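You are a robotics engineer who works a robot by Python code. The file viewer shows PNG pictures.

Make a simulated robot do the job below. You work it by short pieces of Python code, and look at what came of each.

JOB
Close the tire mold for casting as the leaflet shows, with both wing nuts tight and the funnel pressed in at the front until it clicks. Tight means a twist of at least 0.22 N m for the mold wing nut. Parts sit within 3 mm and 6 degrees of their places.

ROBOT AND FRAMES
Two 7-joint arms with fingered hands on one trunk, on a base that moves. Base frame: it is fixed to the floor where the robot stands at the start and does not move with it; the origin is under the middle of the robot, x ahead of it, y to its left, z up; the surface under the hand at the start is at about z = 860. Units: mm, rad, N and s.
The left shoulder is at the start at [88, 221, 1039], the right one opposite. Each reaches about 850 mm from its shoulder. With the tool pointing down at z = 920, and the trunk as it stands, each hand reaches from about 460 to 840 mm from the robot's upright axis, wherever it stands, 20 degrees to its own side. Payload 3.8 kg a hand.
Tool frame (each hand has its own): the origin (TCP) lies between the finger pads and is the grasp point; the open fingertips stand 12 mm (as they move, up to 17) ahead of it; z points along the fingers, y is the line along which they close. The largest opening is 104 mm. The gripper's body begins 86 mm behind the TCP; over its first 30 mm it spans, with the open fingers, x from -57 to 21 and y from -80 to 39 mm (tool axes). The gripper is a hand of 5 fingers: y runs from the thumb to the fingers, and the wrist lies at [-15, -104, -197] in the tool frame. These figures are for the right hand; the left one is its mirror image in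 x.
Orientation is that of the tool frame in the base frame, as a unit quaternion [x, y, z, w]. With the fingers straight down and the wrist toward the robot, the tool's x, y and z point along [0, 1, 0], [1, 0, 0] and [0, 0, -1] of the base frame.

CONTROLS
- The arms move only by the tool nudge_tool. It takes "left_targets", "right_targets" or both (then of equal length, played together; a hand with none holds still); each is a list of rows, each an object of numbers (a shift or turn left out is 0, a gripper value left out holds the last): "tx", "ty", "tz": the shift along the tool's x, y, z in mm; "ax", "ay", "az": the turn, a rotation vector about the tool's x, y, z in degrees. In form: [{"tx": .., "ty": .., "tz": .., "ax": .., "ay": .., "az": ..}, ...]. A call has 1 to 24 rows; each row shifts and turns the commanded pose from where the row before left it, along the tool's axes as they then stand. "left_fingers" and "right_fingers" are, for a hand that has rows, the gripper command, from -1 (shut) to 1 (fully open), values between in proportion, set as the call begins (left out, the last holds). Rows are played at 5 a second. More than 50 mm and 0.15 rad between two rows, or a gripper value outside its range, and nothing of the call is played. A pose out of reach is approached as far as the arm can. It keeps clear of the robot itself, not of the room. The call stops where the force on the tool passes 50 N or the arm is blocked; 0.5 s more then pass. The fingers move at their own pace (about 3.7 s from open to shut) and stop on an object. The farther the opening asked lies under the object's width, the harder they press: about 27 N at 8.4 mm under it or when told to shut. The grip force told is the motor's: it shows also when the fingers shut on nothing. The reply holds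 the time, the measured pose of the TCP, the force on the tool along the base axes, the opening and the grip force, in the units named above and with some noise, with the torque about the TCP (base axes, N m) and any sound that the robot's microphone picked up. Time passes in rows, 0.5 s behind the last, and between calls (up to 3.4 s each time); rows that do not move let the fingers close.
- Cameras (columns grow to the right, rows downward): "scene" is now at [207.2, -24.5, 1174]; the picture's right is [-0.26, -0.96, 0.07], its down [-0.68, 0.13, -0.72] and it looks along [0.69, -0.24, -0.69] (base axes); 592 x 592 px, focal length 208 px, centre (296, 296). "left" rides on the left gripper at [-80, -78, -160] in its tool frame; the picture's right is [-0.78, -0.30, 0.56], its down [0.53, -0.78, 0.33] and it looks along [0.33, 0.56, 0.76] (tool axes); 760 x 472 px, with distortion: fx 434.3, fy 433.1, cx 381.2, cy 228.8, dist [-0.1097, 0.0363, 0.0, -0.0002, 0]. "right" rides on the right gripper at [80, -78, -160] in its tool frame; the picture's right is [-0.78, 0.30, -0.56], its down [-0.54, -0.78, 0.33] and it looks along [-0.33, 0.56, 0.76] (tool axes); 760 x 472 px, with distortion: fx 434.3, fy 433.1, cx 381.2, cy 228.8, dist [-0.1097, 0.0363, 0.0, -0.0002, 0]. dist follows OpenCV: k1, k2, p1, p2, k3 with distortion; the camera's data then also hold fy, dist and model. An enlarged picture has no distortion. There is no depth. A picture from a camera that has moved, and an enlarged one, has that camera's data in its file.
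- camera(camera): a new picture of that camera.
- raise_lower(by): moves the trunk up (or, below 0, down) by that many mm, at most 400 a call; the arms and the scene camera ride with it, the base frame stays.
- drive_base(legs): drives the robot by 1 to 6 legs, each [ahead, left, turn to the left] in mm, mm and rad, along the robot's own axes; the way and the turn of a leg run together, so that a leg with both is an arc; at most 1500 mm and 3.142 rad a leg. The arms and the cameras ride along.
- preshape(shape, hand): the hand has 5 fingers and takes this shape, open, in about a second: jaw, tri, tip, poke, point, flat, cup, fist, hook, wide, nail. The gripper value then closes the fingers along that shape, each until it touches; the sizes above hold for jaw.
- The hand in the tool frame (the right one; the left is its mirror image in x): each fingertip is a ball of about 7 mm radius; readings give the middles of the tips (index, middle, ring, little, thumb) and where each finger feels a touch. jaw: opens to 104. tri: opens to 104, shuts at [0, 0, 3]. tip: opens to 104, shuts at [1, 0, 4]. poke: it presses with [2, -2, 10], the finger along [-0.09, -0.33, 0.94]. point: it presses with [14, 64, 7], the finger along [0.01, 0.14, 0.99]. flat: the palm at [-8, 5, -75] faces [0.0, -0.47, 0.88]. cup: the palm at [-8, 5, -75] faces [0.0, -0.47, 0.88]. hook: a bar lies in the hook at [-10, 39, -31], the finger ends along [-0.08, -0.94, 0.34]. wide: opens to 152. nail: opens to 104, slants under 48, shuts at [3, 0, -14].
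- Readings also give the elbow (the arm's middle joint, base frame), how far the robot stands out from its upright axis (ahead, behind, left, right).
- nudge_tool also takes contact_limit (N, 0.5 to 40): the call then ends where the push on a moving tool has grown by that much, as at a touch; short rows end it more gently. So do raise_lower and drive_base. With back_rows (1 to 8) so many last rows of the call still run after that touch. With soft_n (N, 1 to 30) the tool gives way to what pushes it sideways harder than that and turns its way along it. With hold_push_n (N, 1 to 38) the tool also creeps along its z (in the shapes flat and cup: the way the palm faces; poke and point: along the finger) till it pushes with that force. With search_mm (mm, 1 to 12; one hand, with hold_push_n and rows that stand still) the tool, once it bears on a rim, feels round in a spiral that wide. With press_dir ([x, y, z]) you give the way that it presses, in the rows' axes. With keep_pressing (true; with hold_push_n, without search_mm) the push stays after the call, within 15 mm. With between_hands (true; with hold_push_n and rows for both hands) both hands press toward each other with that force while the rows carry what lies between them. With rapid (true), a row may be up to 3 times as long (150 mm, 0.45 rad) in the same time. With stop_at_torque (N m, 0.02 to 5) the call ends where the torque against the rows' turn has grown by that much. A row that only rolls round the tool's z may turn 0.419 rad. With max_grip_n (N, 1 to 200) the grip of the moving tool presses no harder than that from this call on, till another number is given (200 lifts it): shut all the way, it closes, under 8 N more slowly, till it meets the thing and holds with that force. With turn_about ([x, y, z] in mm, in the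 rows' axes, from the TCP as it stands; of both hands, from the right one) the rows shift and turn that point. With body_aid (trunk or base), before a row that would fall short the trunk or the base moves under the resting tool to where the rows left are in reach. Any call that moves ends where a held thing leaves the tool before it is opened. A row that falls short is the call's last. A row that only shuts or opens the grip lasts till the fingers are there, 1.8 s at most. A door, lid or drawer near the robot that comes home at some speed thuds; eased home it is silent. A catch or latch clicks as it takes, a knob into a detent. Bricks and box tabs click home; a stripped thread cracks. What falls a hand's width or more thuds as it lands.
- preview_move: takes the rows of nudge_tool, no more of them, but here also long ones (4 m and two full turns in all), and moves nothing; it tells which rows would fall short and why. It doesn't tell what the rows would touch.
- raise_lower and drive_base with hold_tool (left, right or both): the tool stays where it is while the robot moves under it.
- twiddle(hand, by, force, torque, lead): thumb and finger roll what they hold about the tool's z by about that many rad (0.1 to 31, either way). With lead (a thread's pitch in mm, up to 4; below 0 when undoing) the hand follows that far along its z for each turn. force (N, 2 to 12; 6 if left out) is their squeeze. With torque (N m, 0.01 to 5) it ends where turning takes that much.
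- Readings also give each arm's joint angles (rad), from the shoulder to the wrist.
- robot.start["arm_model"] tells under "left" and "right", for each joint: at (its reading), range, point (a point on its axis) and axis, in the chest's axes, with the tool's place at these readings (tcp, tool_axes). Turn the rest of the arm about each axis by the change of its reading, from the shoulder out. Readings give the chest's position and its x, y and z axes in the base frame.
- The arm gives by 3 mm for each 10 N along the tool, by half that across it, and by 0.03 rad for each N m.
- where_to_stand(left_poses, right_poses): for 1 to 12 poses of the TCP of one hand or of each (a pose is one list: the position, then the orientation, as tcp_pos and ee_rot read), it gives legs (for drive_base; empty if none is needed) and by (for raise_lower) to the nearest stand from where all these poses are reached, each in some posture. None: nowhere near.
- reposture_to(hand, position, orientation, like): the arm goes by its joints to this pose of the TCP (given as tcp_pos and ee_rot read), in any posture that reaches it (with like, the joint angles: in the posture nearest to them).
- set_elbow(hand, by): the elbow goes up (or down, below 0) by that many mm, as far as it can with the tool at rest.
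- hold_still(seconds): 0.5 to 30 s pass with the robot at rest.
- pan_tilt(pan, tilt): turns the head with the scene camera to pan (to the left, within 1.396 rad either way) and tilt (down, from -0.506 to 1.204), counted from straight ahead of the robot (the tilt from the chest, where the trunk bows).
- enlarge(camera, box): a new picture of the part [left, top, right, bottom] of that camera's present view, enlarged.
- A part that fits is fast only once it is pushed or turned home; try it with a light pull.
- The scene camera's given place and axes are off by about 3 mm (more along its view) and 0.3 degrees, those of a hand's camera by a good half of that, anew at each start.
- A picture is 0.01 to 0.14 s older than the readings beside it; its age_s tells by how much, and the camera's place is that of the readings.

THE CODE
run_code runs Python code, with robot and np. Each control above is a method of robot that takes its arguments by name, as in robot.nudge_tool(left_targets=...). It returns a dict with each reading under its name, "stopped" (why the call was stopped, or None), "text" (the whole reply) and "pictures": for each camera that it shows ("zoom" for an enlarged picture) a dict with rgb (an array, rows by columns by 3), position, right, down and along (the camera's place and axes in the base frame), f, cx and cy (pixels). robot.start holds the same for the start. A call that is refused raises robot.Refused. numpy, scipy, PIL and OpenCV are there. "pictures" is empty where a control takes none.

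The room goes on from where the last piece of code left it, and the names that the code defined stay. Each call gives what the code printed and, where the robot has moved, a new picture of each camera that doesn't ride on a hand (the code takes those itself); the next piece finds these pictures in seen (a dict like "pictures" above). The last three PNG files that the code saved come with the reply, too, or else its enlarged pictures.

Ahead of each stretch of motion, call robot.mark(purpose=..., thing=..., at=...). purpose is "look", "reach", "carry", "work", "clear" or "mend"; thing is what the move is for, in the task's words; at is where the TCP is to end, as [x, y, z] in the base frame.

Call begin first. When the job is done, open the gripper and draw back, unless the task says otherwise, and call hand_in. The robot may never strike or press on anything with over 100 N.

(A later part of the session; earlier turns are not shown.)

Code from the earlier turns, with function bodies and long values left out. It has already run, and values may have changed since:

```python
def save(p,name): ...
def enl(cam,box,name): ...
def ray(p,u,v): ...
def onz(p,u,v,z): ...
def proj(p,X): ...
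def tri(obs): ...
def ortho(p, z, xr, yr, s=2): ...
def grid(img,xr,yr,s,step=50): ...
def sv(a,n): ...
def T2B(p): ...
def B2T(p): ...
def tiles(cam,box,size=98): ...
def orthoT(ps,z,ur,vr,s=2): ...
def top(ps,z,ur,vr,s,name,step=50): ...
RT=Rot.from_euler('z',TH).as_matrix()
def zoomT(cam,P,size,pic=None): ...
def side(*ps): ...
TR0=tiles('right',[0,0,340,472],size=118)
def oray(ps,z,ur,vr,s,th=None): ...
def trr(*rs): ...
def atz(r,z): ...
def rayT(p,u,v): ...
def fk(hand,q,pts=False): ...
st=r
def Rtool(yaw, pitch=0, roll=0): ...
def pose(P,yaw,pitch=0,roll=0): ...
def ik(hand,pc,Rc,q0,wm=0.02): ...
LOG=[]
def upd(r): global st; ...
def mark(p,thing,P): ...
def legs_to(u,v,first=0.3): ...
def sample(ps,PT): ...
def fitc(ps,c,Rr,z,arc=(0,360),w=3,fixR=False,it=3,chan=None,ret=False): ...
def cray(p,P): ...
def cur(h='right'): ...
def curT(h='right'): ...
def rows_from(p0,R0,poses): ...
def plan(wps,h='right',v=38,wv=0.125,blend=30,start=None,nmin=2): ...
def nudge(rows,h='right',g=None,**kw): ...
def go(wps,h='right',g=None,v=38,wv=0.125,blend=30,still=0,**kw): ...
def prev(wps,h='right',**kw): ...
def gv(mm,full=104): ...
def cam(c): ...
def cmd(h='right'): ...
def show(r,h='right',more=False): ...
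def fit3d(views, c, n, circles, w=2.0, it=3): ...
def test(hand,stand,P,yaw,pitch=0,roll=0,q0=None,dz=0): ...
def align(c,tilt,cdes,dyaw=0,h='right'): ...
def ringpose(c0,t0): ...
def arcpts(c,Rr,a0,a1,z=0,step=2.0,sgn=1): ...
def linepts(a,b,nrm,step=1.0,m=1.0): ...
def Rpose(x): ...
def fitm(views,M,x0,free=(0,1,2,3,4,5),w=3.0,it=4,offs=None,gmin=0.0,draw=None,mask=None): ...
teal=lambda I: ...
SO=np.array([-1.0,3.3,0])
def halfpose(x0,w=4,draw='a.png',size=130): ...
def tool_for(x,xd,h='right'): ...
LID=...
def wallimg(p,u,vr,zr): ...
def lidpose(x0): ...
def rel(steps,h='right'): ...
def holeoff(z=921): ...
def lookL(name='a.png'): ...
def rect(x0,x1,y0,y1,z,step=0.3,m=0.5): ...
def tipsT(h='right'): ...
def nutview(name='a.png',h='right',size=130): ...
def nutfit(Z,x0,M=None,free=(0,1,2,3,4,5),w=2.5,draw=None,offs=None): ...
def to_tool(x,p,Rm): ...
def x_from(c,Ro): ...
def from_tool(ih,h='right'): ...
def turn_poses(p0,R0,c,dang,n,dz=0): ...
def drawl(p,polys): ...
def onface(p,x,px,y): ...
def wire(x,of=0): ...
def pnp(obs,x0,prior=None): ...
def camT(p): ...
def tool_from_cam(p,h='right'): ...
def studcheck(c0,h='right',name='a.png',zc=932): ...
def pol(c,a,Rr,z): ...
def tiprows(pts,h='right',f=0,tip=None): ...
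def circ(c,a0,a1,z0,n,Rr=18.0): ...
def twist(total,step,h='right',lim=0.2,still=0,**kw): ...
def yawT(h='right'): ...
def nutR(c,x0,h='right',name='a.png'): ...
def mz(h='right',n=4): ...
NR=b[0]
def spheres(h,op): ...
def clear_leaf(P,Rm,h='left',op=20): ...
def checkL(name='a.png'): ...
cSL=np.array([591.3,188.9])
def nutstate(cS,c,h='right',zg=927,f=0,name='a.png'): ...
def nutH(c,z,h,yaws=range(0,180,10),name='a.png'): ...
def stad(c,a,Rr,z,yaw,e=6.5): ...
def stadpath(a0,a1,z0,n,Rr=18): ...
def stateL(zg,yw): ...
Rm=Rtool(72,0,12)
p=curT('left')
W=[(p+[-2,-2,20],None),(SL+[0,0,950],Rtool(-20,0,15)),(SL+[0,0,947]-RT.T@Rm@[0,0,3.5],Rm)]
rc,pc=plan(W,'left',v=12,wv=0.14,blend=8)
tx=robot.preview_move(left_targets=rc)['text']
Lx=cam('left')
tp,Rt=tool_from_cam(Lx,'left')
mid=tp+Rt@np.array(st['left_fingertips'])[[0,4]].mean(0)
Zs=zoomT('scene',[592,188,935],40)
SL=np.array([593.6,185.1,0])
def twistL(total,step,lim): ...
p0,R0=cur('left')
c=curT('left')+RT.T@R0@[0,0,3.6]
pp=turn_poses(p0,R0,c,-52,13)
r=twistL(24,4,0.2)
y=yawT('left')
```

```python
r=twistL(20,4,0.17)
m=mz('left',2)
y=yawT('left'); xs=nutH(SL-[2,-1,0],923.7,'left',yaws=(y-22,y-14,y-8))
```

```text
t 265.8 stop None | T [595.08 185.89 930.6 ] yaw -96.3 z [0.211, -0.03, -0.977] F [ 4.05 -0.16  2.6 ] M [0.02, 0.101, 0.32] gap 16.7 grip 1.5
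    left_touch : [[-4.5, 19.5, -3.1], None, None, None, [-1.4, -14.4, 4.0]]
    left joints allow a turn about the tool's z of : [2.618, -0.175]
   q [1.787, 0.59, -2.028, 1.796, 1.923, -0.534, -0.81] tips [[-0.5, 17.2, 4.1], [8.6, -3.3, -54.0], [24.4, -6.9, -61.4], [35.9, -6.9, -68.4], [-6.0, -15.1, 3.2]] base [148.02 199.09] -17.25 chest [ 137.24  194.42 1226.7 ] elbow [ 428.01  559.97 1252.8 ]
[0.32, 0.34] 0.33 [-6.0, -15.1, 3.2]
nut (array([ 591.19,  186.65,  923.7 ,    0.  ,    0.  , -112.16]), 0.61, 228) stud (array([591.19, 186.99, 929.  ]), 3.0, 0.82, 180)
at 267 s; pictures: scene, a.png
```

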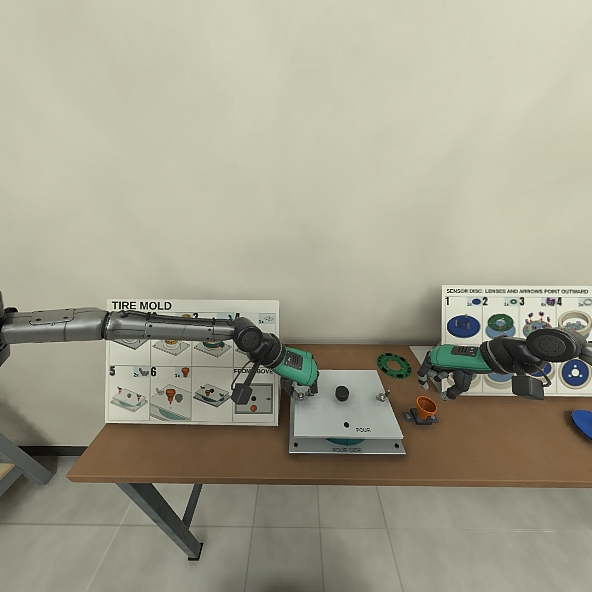

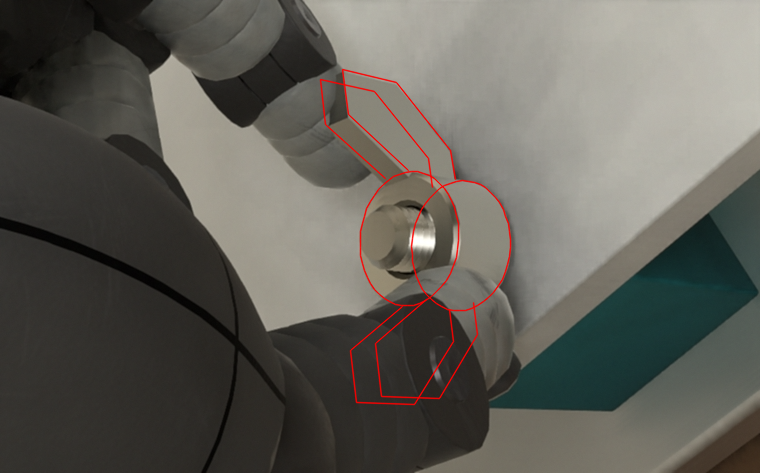

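```python
p=curT('left'); W=[(p+[-1.5,0,1],Rtool(-78,0,12)),(p+[-4,0,35],Rtool(-72,0,12)),([560,260,1010],Rtool(-62,0,6)),([540,420,1040],Rtool(-55))]
rc,pc=plan(W,'left',v=32,wv=0.13,blend=14); print([clear_leaf(B2T(p_),R_,op=20)[0] for p_,R_ in pc])
tx=robot.preview_move(left_targets=rc)['text']; print(tx); assert tx.startswith('every row')
mark('clear','left wing nut',[540,420,1040])
r=go(W,'left',v=32,wv=0.13,blend=14)
mark('reach','funnel',[577,-114,911])
r=upd(robot.preshape(shape='tri',hand='right')); show(r)
Sx=cam('scene'); Rr=cam('right')
Zs=zoomT('scene',[592,188,925],36,Sx); b=max([nutfit(Zs,[cSL[0],cSL[1],922.8,0,0,y],free=(2,5),w=1.5) for y in (55,62,70)],key=lambda b:b[1]); print(b); NL=b[0]
Zr=zoomT('right',[577,-114,895],220,Rr); Zf=zoomT('scene',[577,-110,890],56,Sx)
print(fitc(Zr,[577,-114],22,912.5,w=4),fitc(Zf,[577,-110],22,912.5,w=4),fitc(TR0,[577,-114],22,912.5,w=4))
save(Zr,'a.png'); sv(side(Zf,Zs),'b.png')
Zh=zoomT('scene',[528,89,913],30,Sx); hP=fitc(Zh,[528,89],6,913.2,w=2,chan=[1,1,1]); print('pour hole',hP)
```

```text
[12, 13, 16, 26, 28, 27, 38, 48, 53, 58, 62, 67, 71, 73]
every row is in reach
left fingertips at the last pose, as now bent (base frame): [[647.0, 217.0, 1036.0], [648.0, 239.0, 1095.0], [664.0, 246.0, 1103.0], [675.0, 249.0, 1108.0], [632.0, 246.0, 1037.0]]
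t 268.4 stop stopped in row 6 (left hand): the held thing left the tool; the commanded pose is now the measured one | T [578.59 209.13 977.4 ] yaw -69.4 z [0.162, 0.061, -0.985] F [-0.13 -0.57  0.4 ] M [0.01, 0.003, 0.02] gap 16.2 grip 0.1
    left joints allow a turn about the tool's z of : [0.0, -2.618]
    stopped in row 6 (left hand) : the held thing left the tool; the commanded pose is now the measured one
t 269.3 stop None | T [ 576.92 -114.84  964.9 ] yaw 44.9 z [0.003, 0.005, -1.0] F [-0.92  0.23 -0.2 ] M [-0.019, -0.006, 0.02] gap 100.7 grip 0.2
(array([591.3 , 188.9 , 922.98,   0.  ,   0.  ,  69.47]), 0.67, 252)
(array([ 575.44, -114.46,  912.5 ]), 22.11, 0.4, 180) (array([ 578.3 , -112.06,  912.5 ]), 19.2, 1.0, 180) (array([ 577.65, -113.58,  912.5 ]), 20.15, 0.58, 180)
pour hole (array([528.07,  89.13, 913.2 ]), 6.02, 1.0, 180)
at 269 s; pictures: scene, a.png, b.png
```

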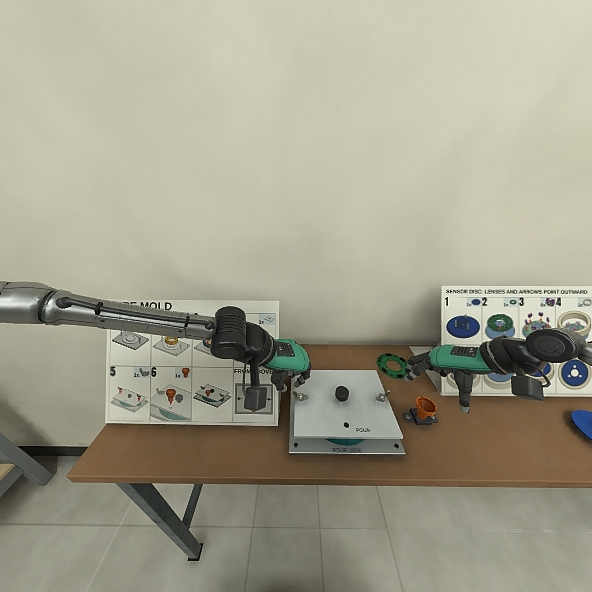

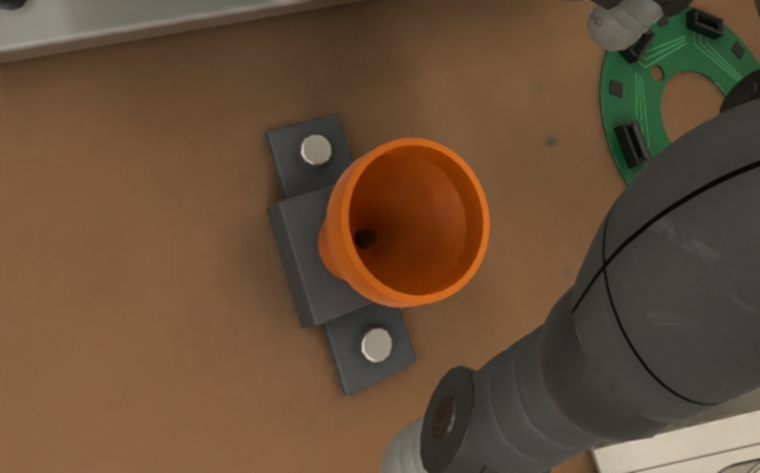

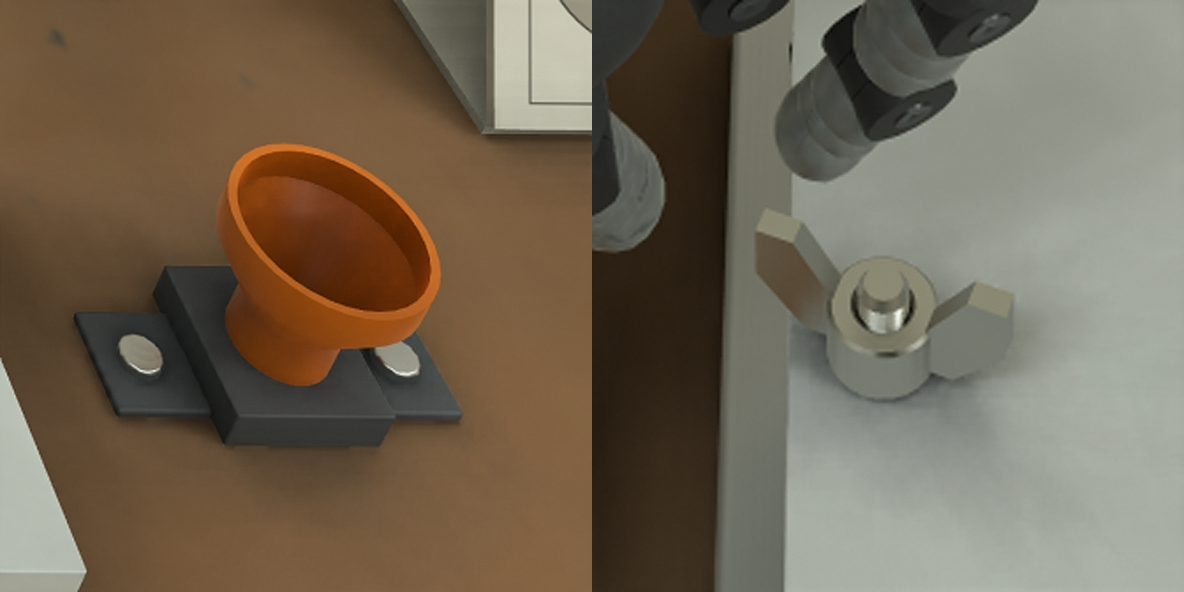

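```python
fs=[fitc(p_,c_,19.2,912.5,w=1.6) for p_,c_ in ((Zr,[577.5,-114]),(TR0,[577.8,-113]),(Zf,[578.3,-112]))]; print(fs)
FC=trr(cray(Zr,fs[0][0]),cray(TR0,fs[1][0]),(lambda r_:(r_[0]-SO,r_[1]))(cray(Zf,fs[2][0]))); print(FC); FC=FC[0]
print(fitc(Zr,FC,21,FC[2],w=1.2),fitc(Zr,FC,19,FC[2],w=1.2))
def fwire(c,of=0,prof=((19,0),(21,0),(21,-9),(11,-29),(11,-41))): return [arcpts([0,0],Rr_,0,360,z=z,step=1)[:,:3]+c+of for Rr_,z in prof]
sv(side(drawl(Zr,fwire(FC)),drawl(Zf,fwire(FC,SO))[60:533]),'b.png')
Rm=Rtool(50); G=FC+[0,0,-5.5]-RT.T@Rm@[0,0.7,3.5]; print(G)
rl,_=plan([([560,260,1010],Rtool(-62,0,6)),([540,420,1040],Rtool(-55))],'left',v=26,blend=30)
rr,_=plan([(G+[0,0,10],Rm)],'right',v=10,nmin=len(rl),start=(cmd(),cur()[1]))
assert len(rl)==len(rr)
r=upd(robot.nudge_tool(left_targets=rl,right_targets=rr,right_fingers=gv(60),left_fingers=gv(70))); show(r); show(r,'left'); show(r,more=True)
Rr=cam('right'); Zr=zoomT('right',FC-[0,0,10],220,Rr); f_=fitc(Zr,FC,19,FC[2],w=1.6); tp,Rt=tool_from_cam(Zr); print(f_,tp+Rt@[0,0.7,3.5]); save(Zr,'a.png')
```

```text
[(array([ 578.58, -114.49,  912.5 ]), 19.38, 1.0, 180), (array([ 577.52, -113.23,  912.5 ]), 20.14, 0.57, 180), (array([ 578.3 , -112.07,  912.5 ]), 19.2, 1.0, 180)]
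(array([ 577.18, -113.93,  915.07]), [0.56, 0.51, 0.5])
(array([ 577.23, -114.5 ,  915.07]), 21.14, 0.94, 180) (array([ 577.21, -114.49,  915.07]), 19.15, 1.0, 180)
[ 576.73 -114.47  913.07]
t 272.0 stop None | T [ 576.8  -114.46  922.  ] yaw 49.8 z [0.0, 0.0, -1.0] F [0.6  0.09 0.3 ] M [0.025, -0.013, 0.0] gap 59.7 grip 0.1
    right joints allow a turn about the tool's z of : [2.967, -2.793]
t 272.0 stop None | T [ 538.84  421.12 1041.7 ] yaw -54.9 z [-0.001, 0.002, -1.0] F [-0.04 -0.85  0.3 ] M [-0.003, -0.022, 0.01] gap 71.3 grip 0.1
    left joints allow a turn about the tool's z of : [2.967, -2.793]
   q [0.935, 1.517, -1.161, 1.943, 1.798, -0.747, -0.62] tips [[9.3, 37.9, 3.2], [-8.7, 36.9, 4.2], [-24.8, -8.3, -54.4], [-36.2, -8.1, -62.2], [0.1, -38.0, 2.4]] base [148.02 199.09] -17.25 chest [ 137.5   195.56 1229.5 ] elbow [ 223.85 -314.84 1207.8 ]
(array([ 576.65, -114.12,  915.07]), 19.09, 1.0, 180) [ 577.96 -114.88  918.64]
at 272 s; pictures: scene, b.png, a.png
```

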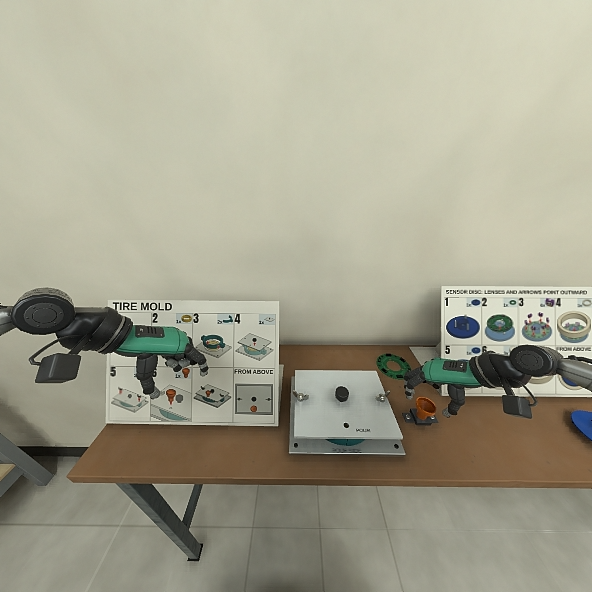

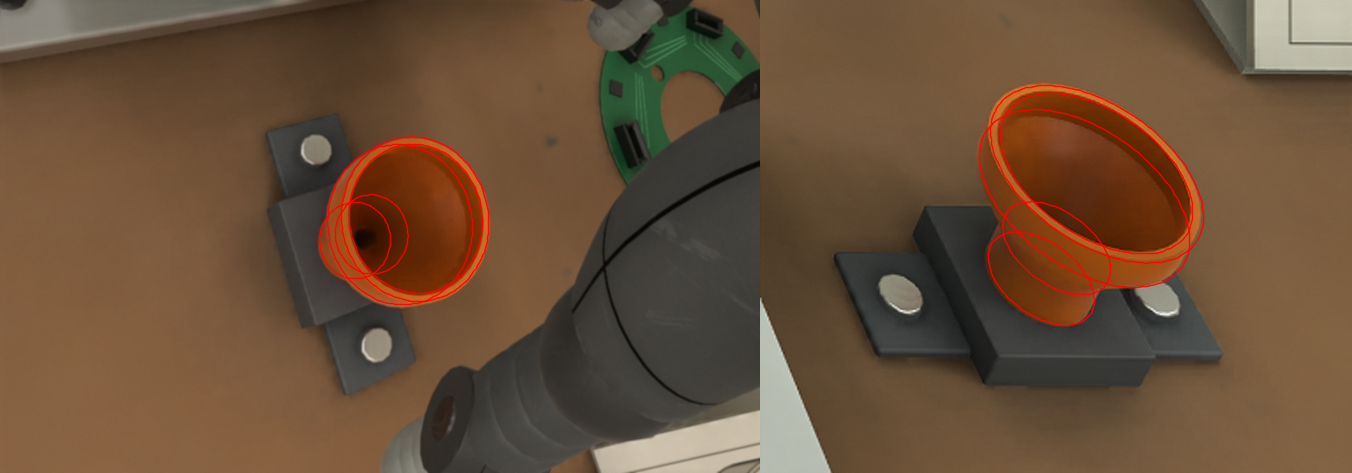

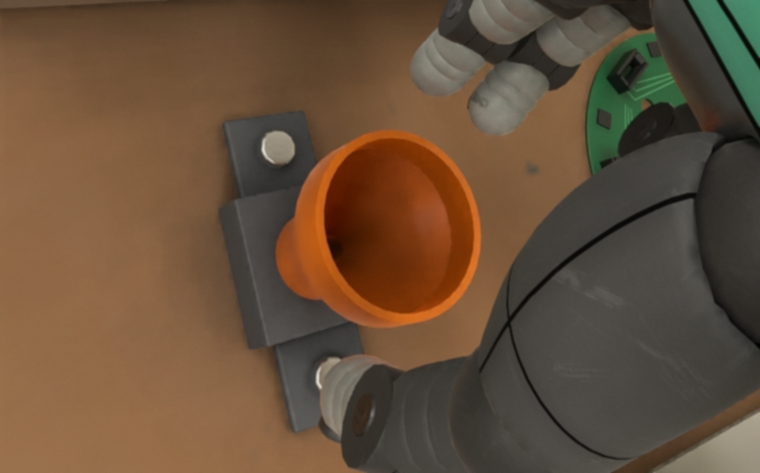

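```python
r=nudge(rel([[-0.4,0.3,-4.5],[-0.6,0.5,-8.0]]),g=gv(52))
r=nudge([{'tz':0.0}]*2,g=-1,max_grip_n=12); show(r,more=True)
def funnel(c0,name='a.png',scene=True):
    Rr=cam('right'); Zr=zoomT('right',np.array(c0)-[0,0,20],220,Rr)
    a=fit3d([Zr],c0,[0,0,1],[(19.05,0,[(0,360)]),(21.05,0,[(0,360)])],w=1.0,it=3); print('R',a)
    Zs=zoomT('scene',np.array(c0)+SO-[0,0,22],56)
    sv(side(drawl(Zr,fwire(a[0])),drawl(Zs,fwire(a[0],SO))[60:533]),name); return a,Zr,Zs
if 32<r['right_finger_gap']<45 and r['right_gripper_force']>5:
    mark('carry','funnel',[529,86,953])
    p=curT(); r=go([(p+[0,0,24],None)],v=7,contact_limit=10); show(r,more=True)
    Rr=cam('right'); Zr=zoomT('right',curT()-[0,0,18],220,Rr); c0=fitc(Zr,FC+curT()-p,19.05,(FC+curT()-p)[2],w=1.6); print(c0)
    fa,Zr,Zs=funnel(c0[0]); save(Zs,'b.png')
```

```text
t 272.9 stop None | T [ 575.01 -113.15  915.  ] yaw 49.8 z [0.0, 0.0, -1.0] F [0.76 0.25 0.1 ] M [0.028, -0.022, -0.01] gap 46.1 grip 0.1
    right joints allow a turn about the tool's z of : [2.967, -2.793]
t 274.6 stop None | T [ 575.1  -113.12  915.  ] yaw 49.8 z [0.0, 0.0, -1.0] F [0.02 0.05 0.1 ] M [-0.019, -0.006, 0.03] gap 33.9 grip 12.0
    right_touch : [[7.2, 18.6, 4.4], [-6.5, 19.1, 3.8], None, None, [0.3, -20.2, 2.0]]
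    right joints allow a turn about the tool's z of : [2.967, -2.793]
   q [0.922, 1.513, -1.168, 1.943, 1.791, -0.726, -0.621] tips [[9.6, 23.1, 3.5], [-9.6, 24.9, 2.9], [-24.9, -6.5, -61.3], [-36.2, -7.8, -67.6], [-0.3, -25.2, 2.9]] base [148.02 199.09] -17.25 chest [ 137.5   195.56 1229.5 ] elbow [ 222.6  -315.87 1204.9 ]
t 276.4 stop None | T [ 574.68 -114.41  938.3 ] yaw 49.8 z [0.0, 0.0, -1.0] F [-0.41 -0.03 -0.4 ] M [-0.009, 0.029, 0.04] gap 33.9 grip 12.1
    right_touch : [[8.2, 19.2, 4.3], [-6.9, 19.1, 4.1], None, None, [1.6, -19.8, 2.1]]
    right joints allow a turn about the tool's z of : [2.967, -2.793]
   q [0.948, 1.538, -1.134, 1.969, 1.806, -0.775, -0.599] tips [[9.6, 23.1, 3.5], [-9.2, 23.7, 3.9], [-24.8, -4.2, -66.2], [-36.7, -4.5, -71.5], [-0.3, -25.2, 2.9]] base [148.02 199.09] -17.25 chest [ 137.5   195.56 1229.5 ] elbow [ 220.63 -317.56 1209.8 ]
(array([ 575.25, -114.14,  938.37]), 19.27, 0.87, 180)
R (array([ 574.76, -114.17,  939.01]), array([-0.82,  0.49]), 0.86)
at 276 s; pictures: scene, a.png, b.png
```

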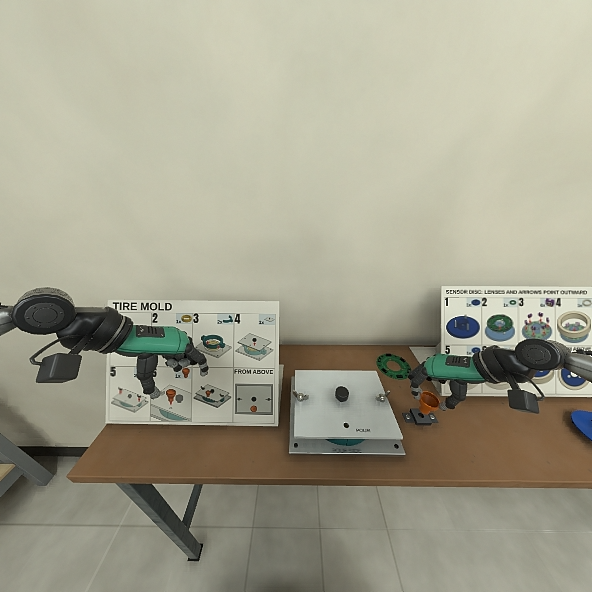

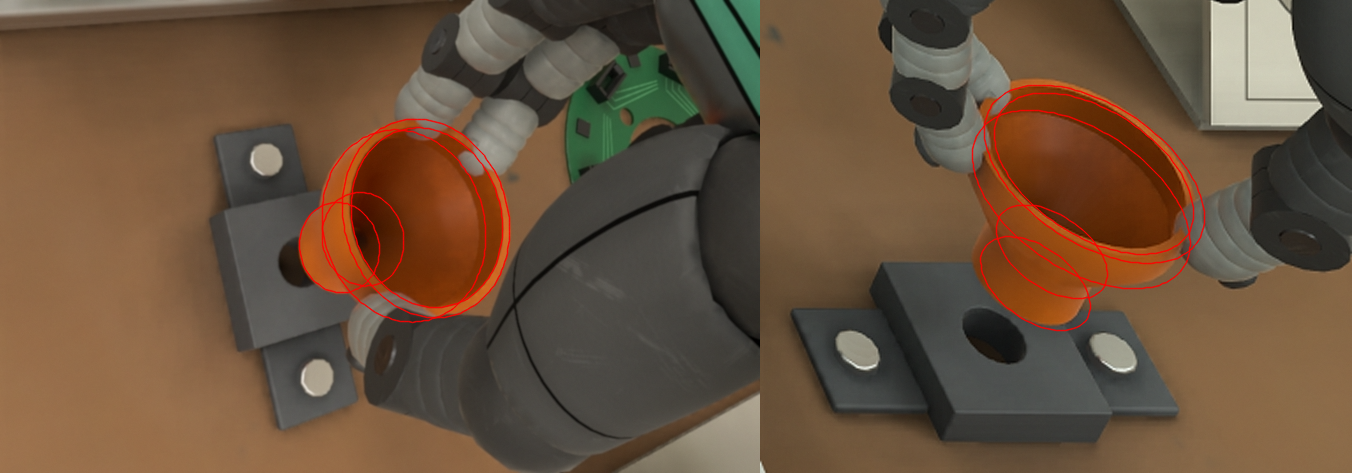

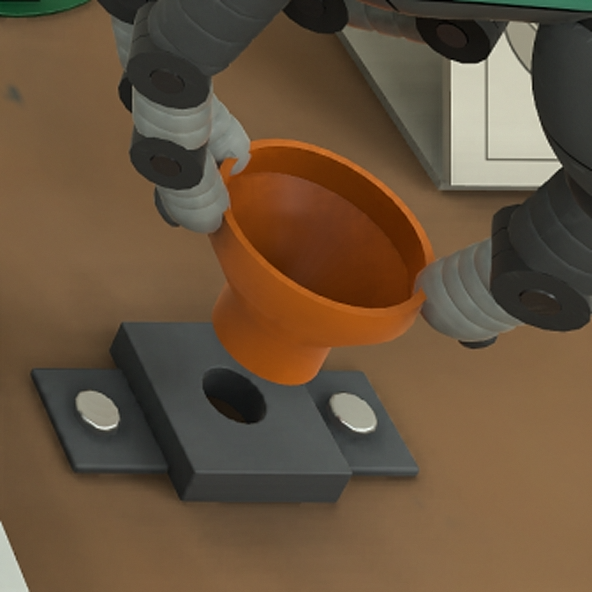

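```python
tp,Rt=tool_from_cam(Zr); FI=Rt.T@(fa[0]-tp); print(FI)
PH=hP[0]-SO; print(PH)
p=curT(); Rm=Rtool(55); P=np.r_[PH[:2],978]-RT.T@Rm@FI
W=[(p+[-5,8,58],None),(P+[0,-8,22],Rm),(P,None)]
rows,_=plan(W,v=26,blend=30,start=(cmd(),cur()[1])); tx=robot.preview_move(right_targets=rows+[{'tz':28.}])['text']; print(tx); assert tx.startswith('every row')
r=nudge(rows); show(r,more=True)
def funcheck():
    Rr=cam('right'); tp,Rt=tool_from_cam(Rr); c=tp+Rt@FI
    Zr=zoomT('right',c-[0,0,28],200,Rr); Zs=zoomT('scene',c+SO-[0,0,26],56)
    a=fit3d([Zr],c,[0,0,1],[(19.05,0,[(0,360)]),(21.05,0,[(0,360)])],w=1.0,it=3)
    d=B2T(Rr['position'])[:2]-c[:2]; a0=np.degrees(np.arctan2(d[1],d[0]))
    sh=fitc(Zr,c,11,c[2]-41,arc=(a0-80,a0+80),w=1.5,fixR=True); shS=fitc(Zs,c+SO,11,c[2]-41,arc=(80,235),w=2.5,fixR=True)
    try: h1=fitc(Zr,PH,6,913.3,arc=(a0-70,a0+70),w=2.5,fixR=True,chan=[0,1,1]); h2=fitc(Zs,PH+SO,6,913.3,arc=(90,225),w=1.5,fixR=True,chan=[0,1,1])
    except Exception: h1=h2=[PH]
    print('rim',c,a,'\nR shoulder',sh,'hole',h1,'\nS shoulder',shS,'hole',h2)
    sv(side(drawl(Zr,fwire(c)),Zs['rgb'][60:533]),'a.png'); return sh[0]-h1[0],shS[0]-h2[0]
dd=funcheck(); print(dd)
```

```text
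[ 0.49  0.37 -0.83]
[529.07  85.83 913.2 ]
every row is in reach
right fingertips at the last pose, as now bent (base frame): [[542.0, -61.0, 946.0], [554.0, -75.0, 946.0], [541.0, -105.0, 1016.0], [547.0, -115.0, 1021.0], [509.0, -97.0, 947.0]]
t 279.2 stop None | T [528.32  85.86 976.9 ] yaw 55.0 z [-0.0, -0.002, -1.0] F [-0.44 -0.25  0.5 ] M [-0.009, 0.029, 0.02] gap 33.6 grip 11.5
    right_touch : [[8.7, 19.3, 3.6], [-6.2, 19.0, 4.7], None, None, [1.7, -20.5, 2.9]]
    right joints allow a turn about the tool's z of : [2.443, -3.316]
   q [1.063, 1.185, -1.138, 2.313, 1.253, -0.991, 0.155] tips [[9.6, 23.1, 3.5], [-9.2, 23.7, 3.9], [-24.8, -4.2, -66.2], [-36.7, -4.5, -71.5], [-0.3, -25.2, 2.9]] base [148.02 199.09] -17.25 chest [ 137.87  195.05 1227.3 ] elbow [ 301.71 -284.91 1160.4 ]
rim [527.96  86.37 977.51] (array([528.08,  86.45, 977.28]), array([-1.04,  0.4 ]), 0.88) 
R shoulder (array([527.84,  86.12, 936.51]), 11.0, 0.99, 80) hole (array([529.02,  85.85, 913.3 ]), 6.0, 1.0, 70) 
S shoulder (array([527.04,  89.61, 936.51]), 11.0, 1.0, 78) hole (array([527.91,  89.21, 913.3 ]), 6.0, 1.0, 68)
(array([-1.19,  0.27, 23.21]), array([-0.88,  0.4 , 23.21]))
at 279 s; pictures: scene, a.png
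```

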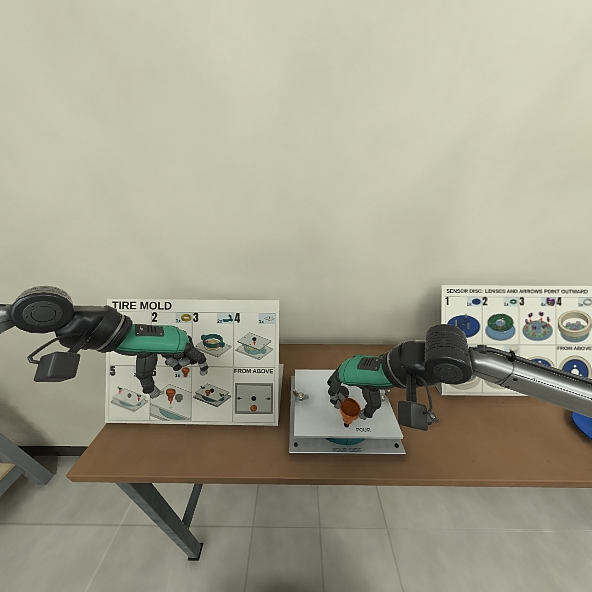

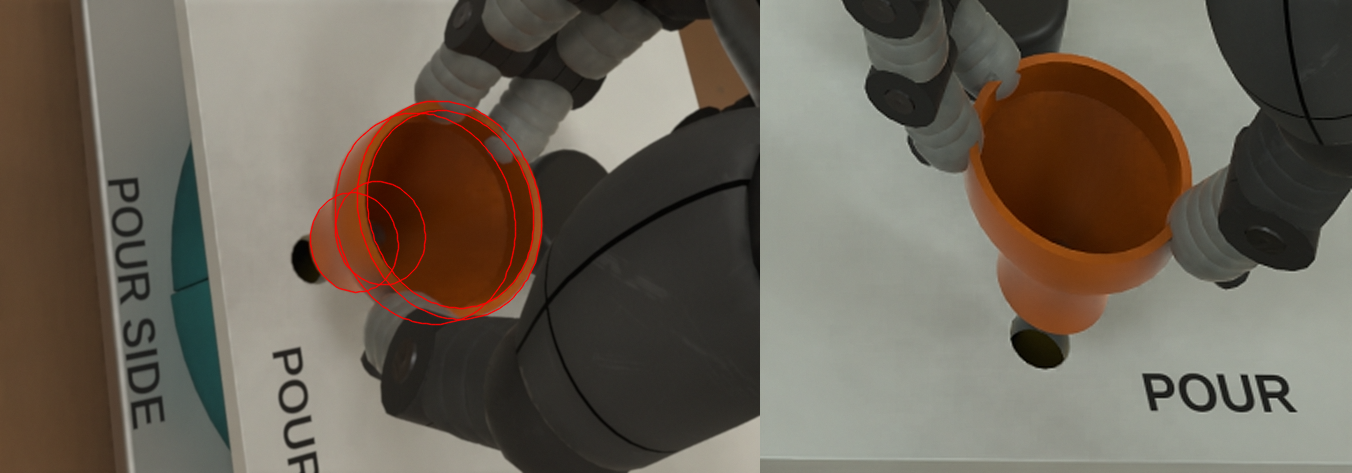

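```python
z0=curT()[2]
r=nudge(rel([[0.6,-0.2,-3],[1,-0.3,-7.5],[1,-0.3,-11.5],[1,-0.3,-14.5],[1,-0.3,-17],[1,-0.3,-19],[1,-0.3,-21],[1,-0.3,-22.5],[1,-0.3,-24]]),contact_limit=4)
dd=funcheck()
```

```text
t 281.9 stop stopped in row 9 (right hand): the force on the tool changed by as much as was asked; the commanded pose now lies on the row's line, as far along as the tool got | T [530.36  86.73 954.8 ] yaw 55.0 z [-0.002, -0.002, -1.0] F [-0.12  0.7   1.1 ] M [-0.038, 0.019, -0.04] gap 32.5 grip 12.4
    right_touch : [[8.1, 18.4, 4.4], [-6.5, 19.3, 3.3], None, None, [1.9, -19.9, 3.3]]
    right joints allow a turn about the tool's z of : [2.443, -3.316]
    heard : snap
    stopped in row 9 (right hand) : the force on the tool changed by as much as was asked; the commanded pose now lies on the row's line, as far along as the tool got
rim [529.79  86.09 955.89] (array([529.96,  86.12, 955.38]), array([-0.45,  0.13]), 0.84) 
R shoulder (array([529.21,  85.92, 914.89]), 11.0, 1.0, 80) hole (array([531.74,  86.52, 913.3 ]), 6.0, 0.67, 70) 
S shoulder (array([527.28,  89.46, 914.89]), 11.0, 1.0, 78) hole (array([528.32,  90.1 , 913.3 ]), 6.0, 0.54, 50)
at 282 s; pictures: scene, a.png
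```

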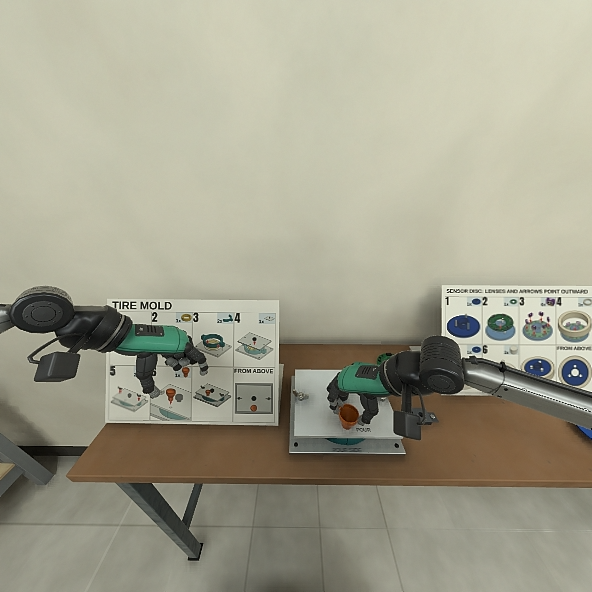

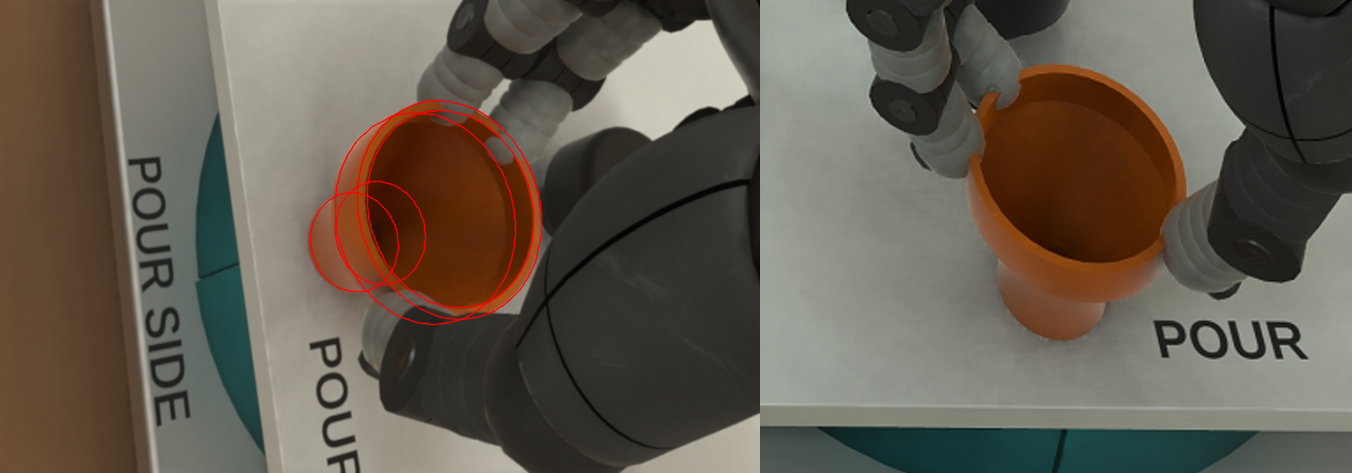

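```python
mark('work','funnel',curT())
r=nudge(rel([[-0.3,-0.2,1.2],[-0.4,-0.3,2.2],[-0.4,-0.3,3.0],[-0.4,-0.3,3.0],[-0.4,-0.3,3.0]]),contact_limit=4.5)
dd=funcheck()
print([ (x['time_s'],x['heard']) for x in LOG if 'heard' in x])
```

```text
t 283.2 stop stopped in row 4 (right hand): the force on the tool changed by as much as was asked; the commanded pose now lies on the row's line, as far along as the tool got | T [530.16  86.36 955.  ] yaw 54.8 z [-0.002, 0.002, -1.0] F [0.64 1.26 0.3 ] M [-0.022, 0.003, -0.06] gap 32.3 grip 12.2
    right_touch : [[7.7, 20.1, 4.6], [-6.9, 19.8, 5.5], None, None, [2.4, -19.0, 3.0]]
    right joints allow a turn about the tool's z of : [2.443, -3.316]
    stopped in row 4 (right hand) : the force on the tool changed by as much as was asked; the commanded pose now lies on the row's line, as far along as the tool got
rim [529.55  85.65 956.11] (array([530.01,  86.06, 955.41]), array([-0.44,  0.19]), 0.84) 
R shoulder (array([529.13,  85.85, 915.11]), 11.0, 0.99, 80) hole (array([531.99,  86.47, 913.3 ]), 6.0, 0.7, 70) 
S shoulder (array([527.2 ,  89.5 , 915.11]), 11.0, 1.0, 78) hole (array([528.02,  89.98, 913.3 ]), 6.0, 0.6, 42)
[(281.9, 'snap')]
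at 283 s; pictures: scene, a.png
```

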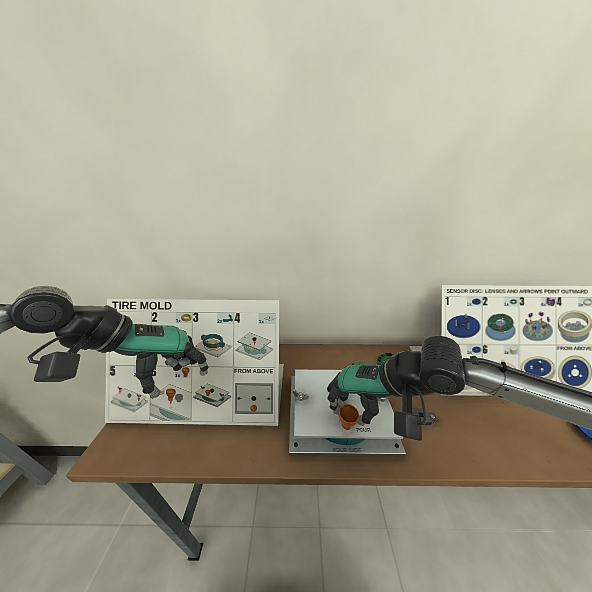

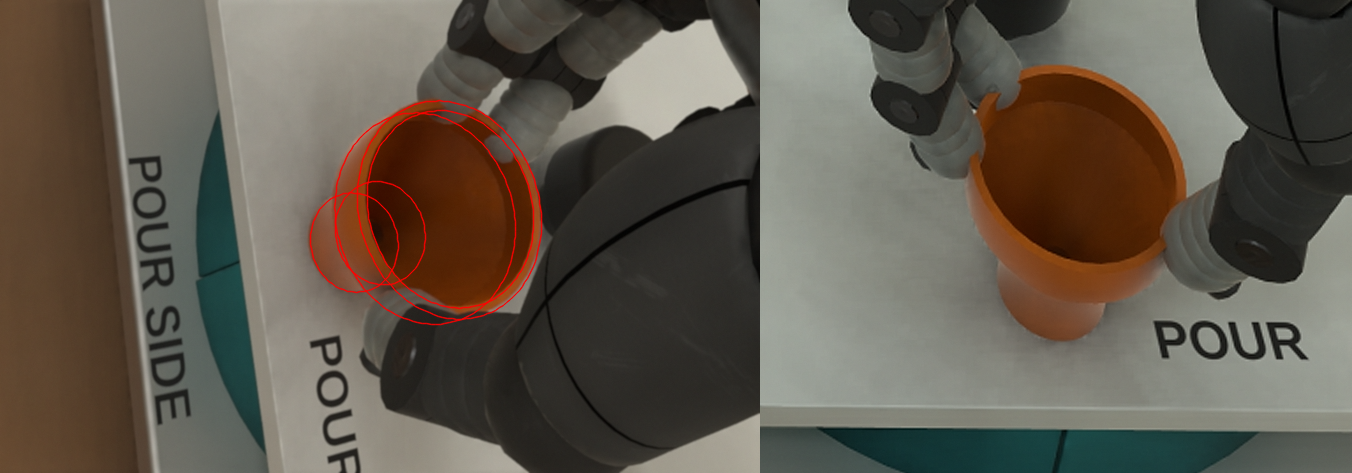

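```python
p=curT()
mark('clear','funnel',[540,-130,1060])
r=nudge([{'tz':0.0}],g=gv(64))
r=go([(p+[0,-3,45],None),([540,-130,1060],None)],v=30,blend=30,g=1); show(r,more=True)
Sx=cam('scene'); Zs=zoomT('scene',[580,89,910],130,Sx); save(Zs,'a.png')
print('lid',fitm([Zs],LID[np.linalg.norm(LID[:,:2]-[0,99],axis=1)>6][:, :][( np.abs(LID[np.linalg.norm(LID[:,:2]-[0,99],axis=1)>6][:,0])>80)|(np.abs(LID[np.linalg.norm(LID[:,:2]-[0,99],axis=1)>6][:,1])>110)],[591.8,85.8,913.2,0,0,0.3],offs=[SO],gmin=4,w=1.5))
Zf=zoomT('scene',[528,89,935],56,Sx); print('funnel',fit3d([Zf],[528,89.2,954.3],[0,0,1],[(19.05,0,[(0,360)]),(21.05,0,[(0,360)])],w=1.0),fitc(Zf,[528,89.2],19.05,954.2,w=1),fitc(Zf,[528,89.2],11,913.2,arc=(80,235),w=2,fixR=True))
a=zoomT('scene',[592,188,925],36,Sx); b=zoomT('scene',[592,-9,925],36,Sx); print(nutfit(a,NL,free=(2,5),w=1.5),NL,nutfit(b,NR,free=(2,5),w=1.5),NR)
sv(side(a,Zf,b),'b.png')
TE=tiles('scene',[90,330,592,490]); top(TE,860,(430,860),(-350,700),1.4,'c.png')
```

```text
t 284.8 stop None | T [528.51  85.29 956.  ] yaw 54.9 z [0.0, 0.0, -1.0] F [0.15 0.13 0.18] M [-0.003, 0.01, -0.01] gap 65.8 grip 0.0
    right joints allow a turn about the tool's z of : [2.443, -3.316]
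t 287.5 stop None | T [ 541.53 -128.55 1060.6 ] yaw 54.9 z [-0.002, 0.002, -1.0] F [-0.13  0.06 -0.7 ] M [0.003, 0.022, -0.01] gap 97.3 grip 0.1
    right joints allow a turn about the tool's z of : [1.92, -2.618]
   q [1.08, 1.714, -0.955, 2.056, 2.056, -1.059, -0.677] tips [[9.1, 58.6, 3.4], [-9.6, 59.1, 3.8], [-25.6, -7.3, -56.1], [-37.0, -8.8, -62.3], [-1.1, -60.4, 2.0]] base [148.02 199.09] -17.25 chest [ 137.81  194.93 1227.3 ] elbow [ 175.83 -320.77 1247.9 ]
lid (array([592.22,  85.91, 913.08,   0.  ,   0.14,   0.24]), 0.95, 199)
funnel (array([528.21,  89.12, 955.44]), array([ 0.29, -0.04]), 1.0) (array([528.96,  88.8 , 954.2 ]), 19.15, 1.0, 180) (array([528.17,  89.09, 913.2 ]), 11.0, 1.0, 78)
(array([591.3 , 188.9 , 922.89,   0.  ,   0.  ,  69.54]), 0.69, 253) [591.3  188.9  922.98   0.     0.    69.47] (array([592.  ,  -9.8 , 922.87,   0.  ,   0.  , -66.57]), 0.72, 252) [592.    -9.8  923.     0.     0.   -66.69]
at 291 s; pictures: scene, a.png, b.png, c.png
```

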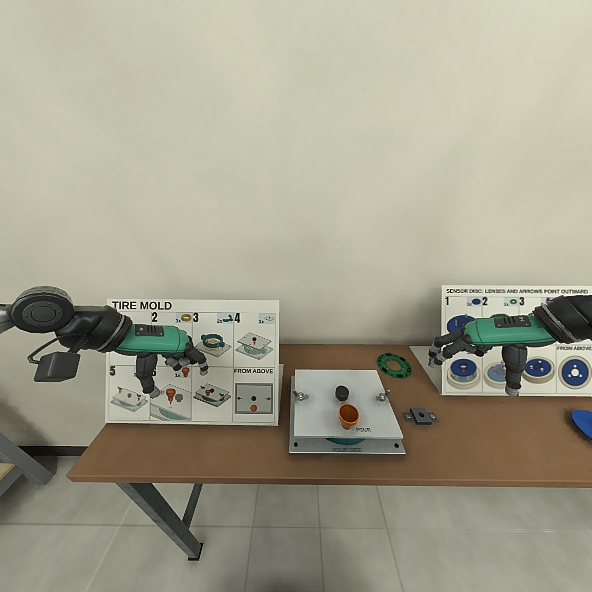

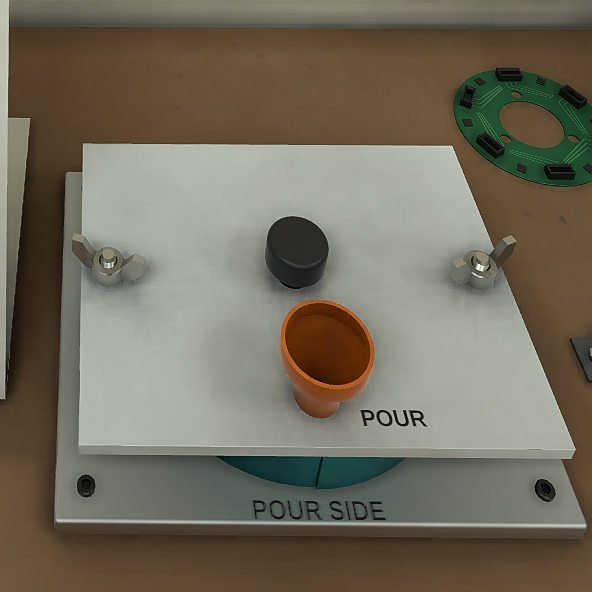

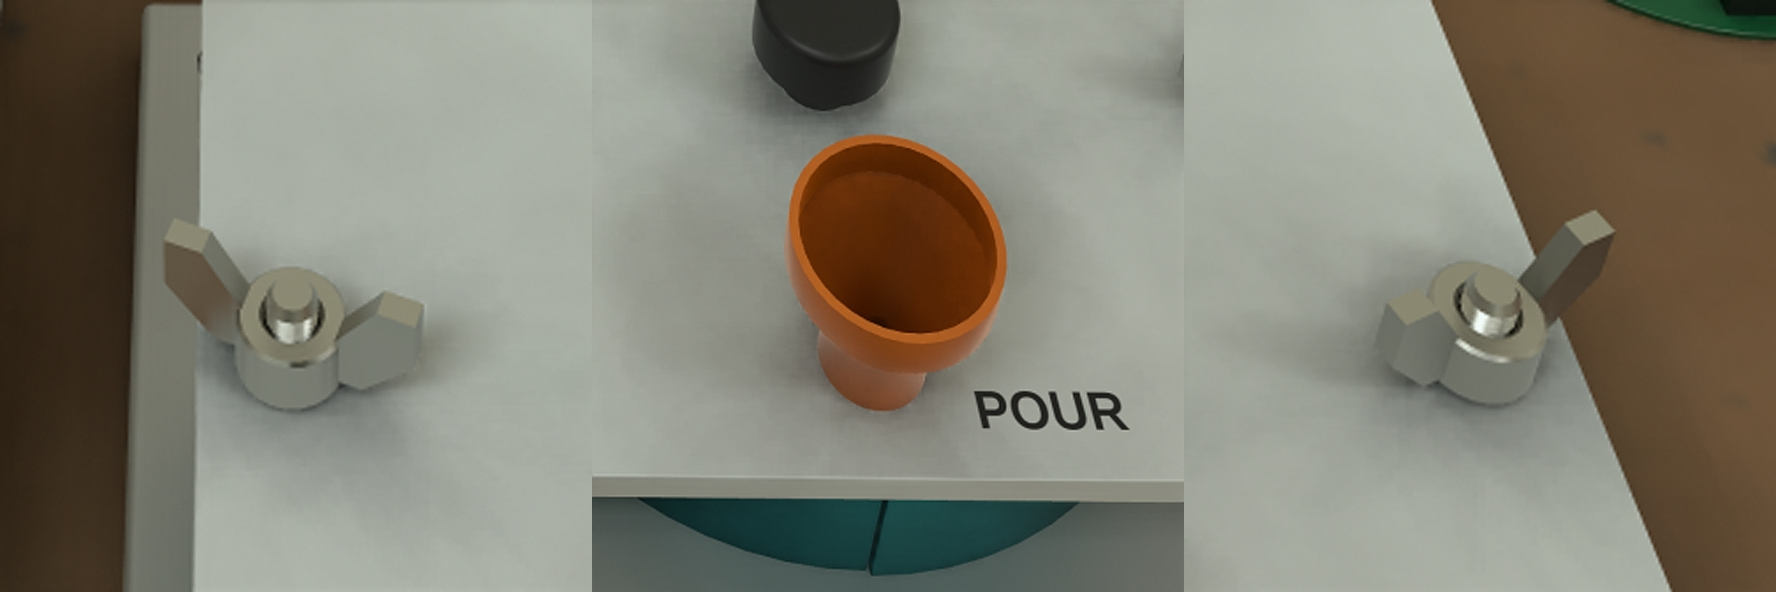

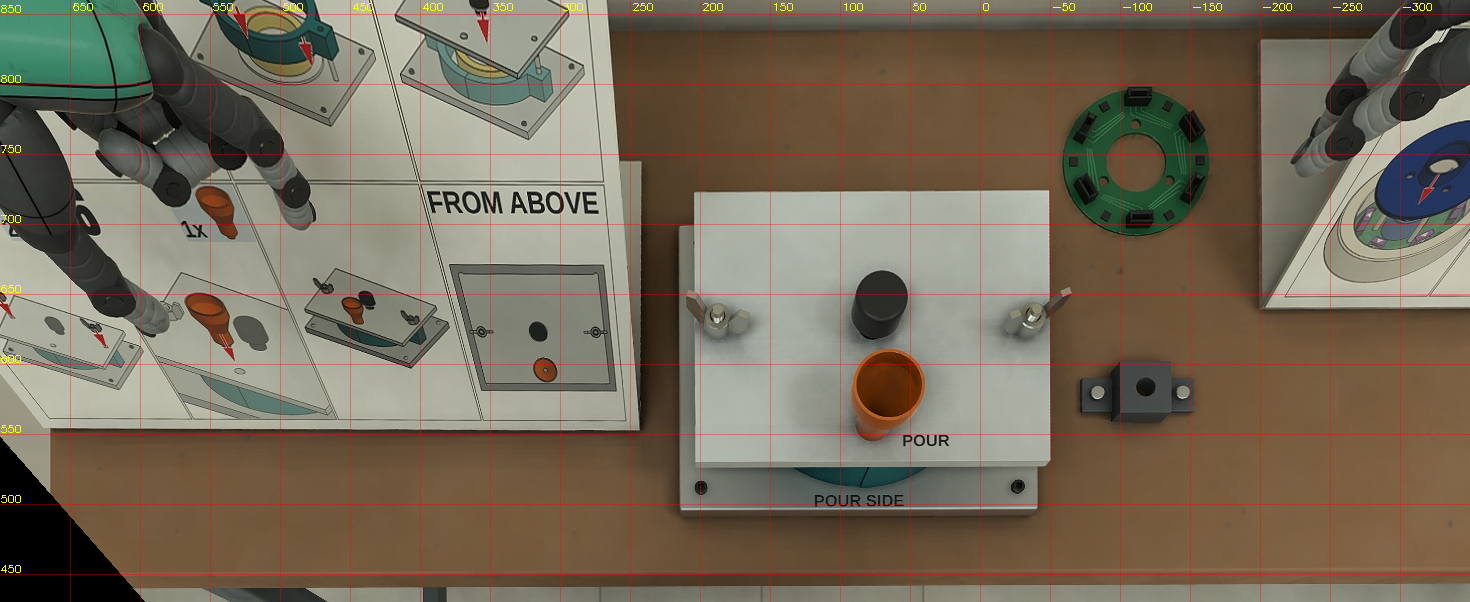

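Request:
hand_in()

```text
Handed in.
```

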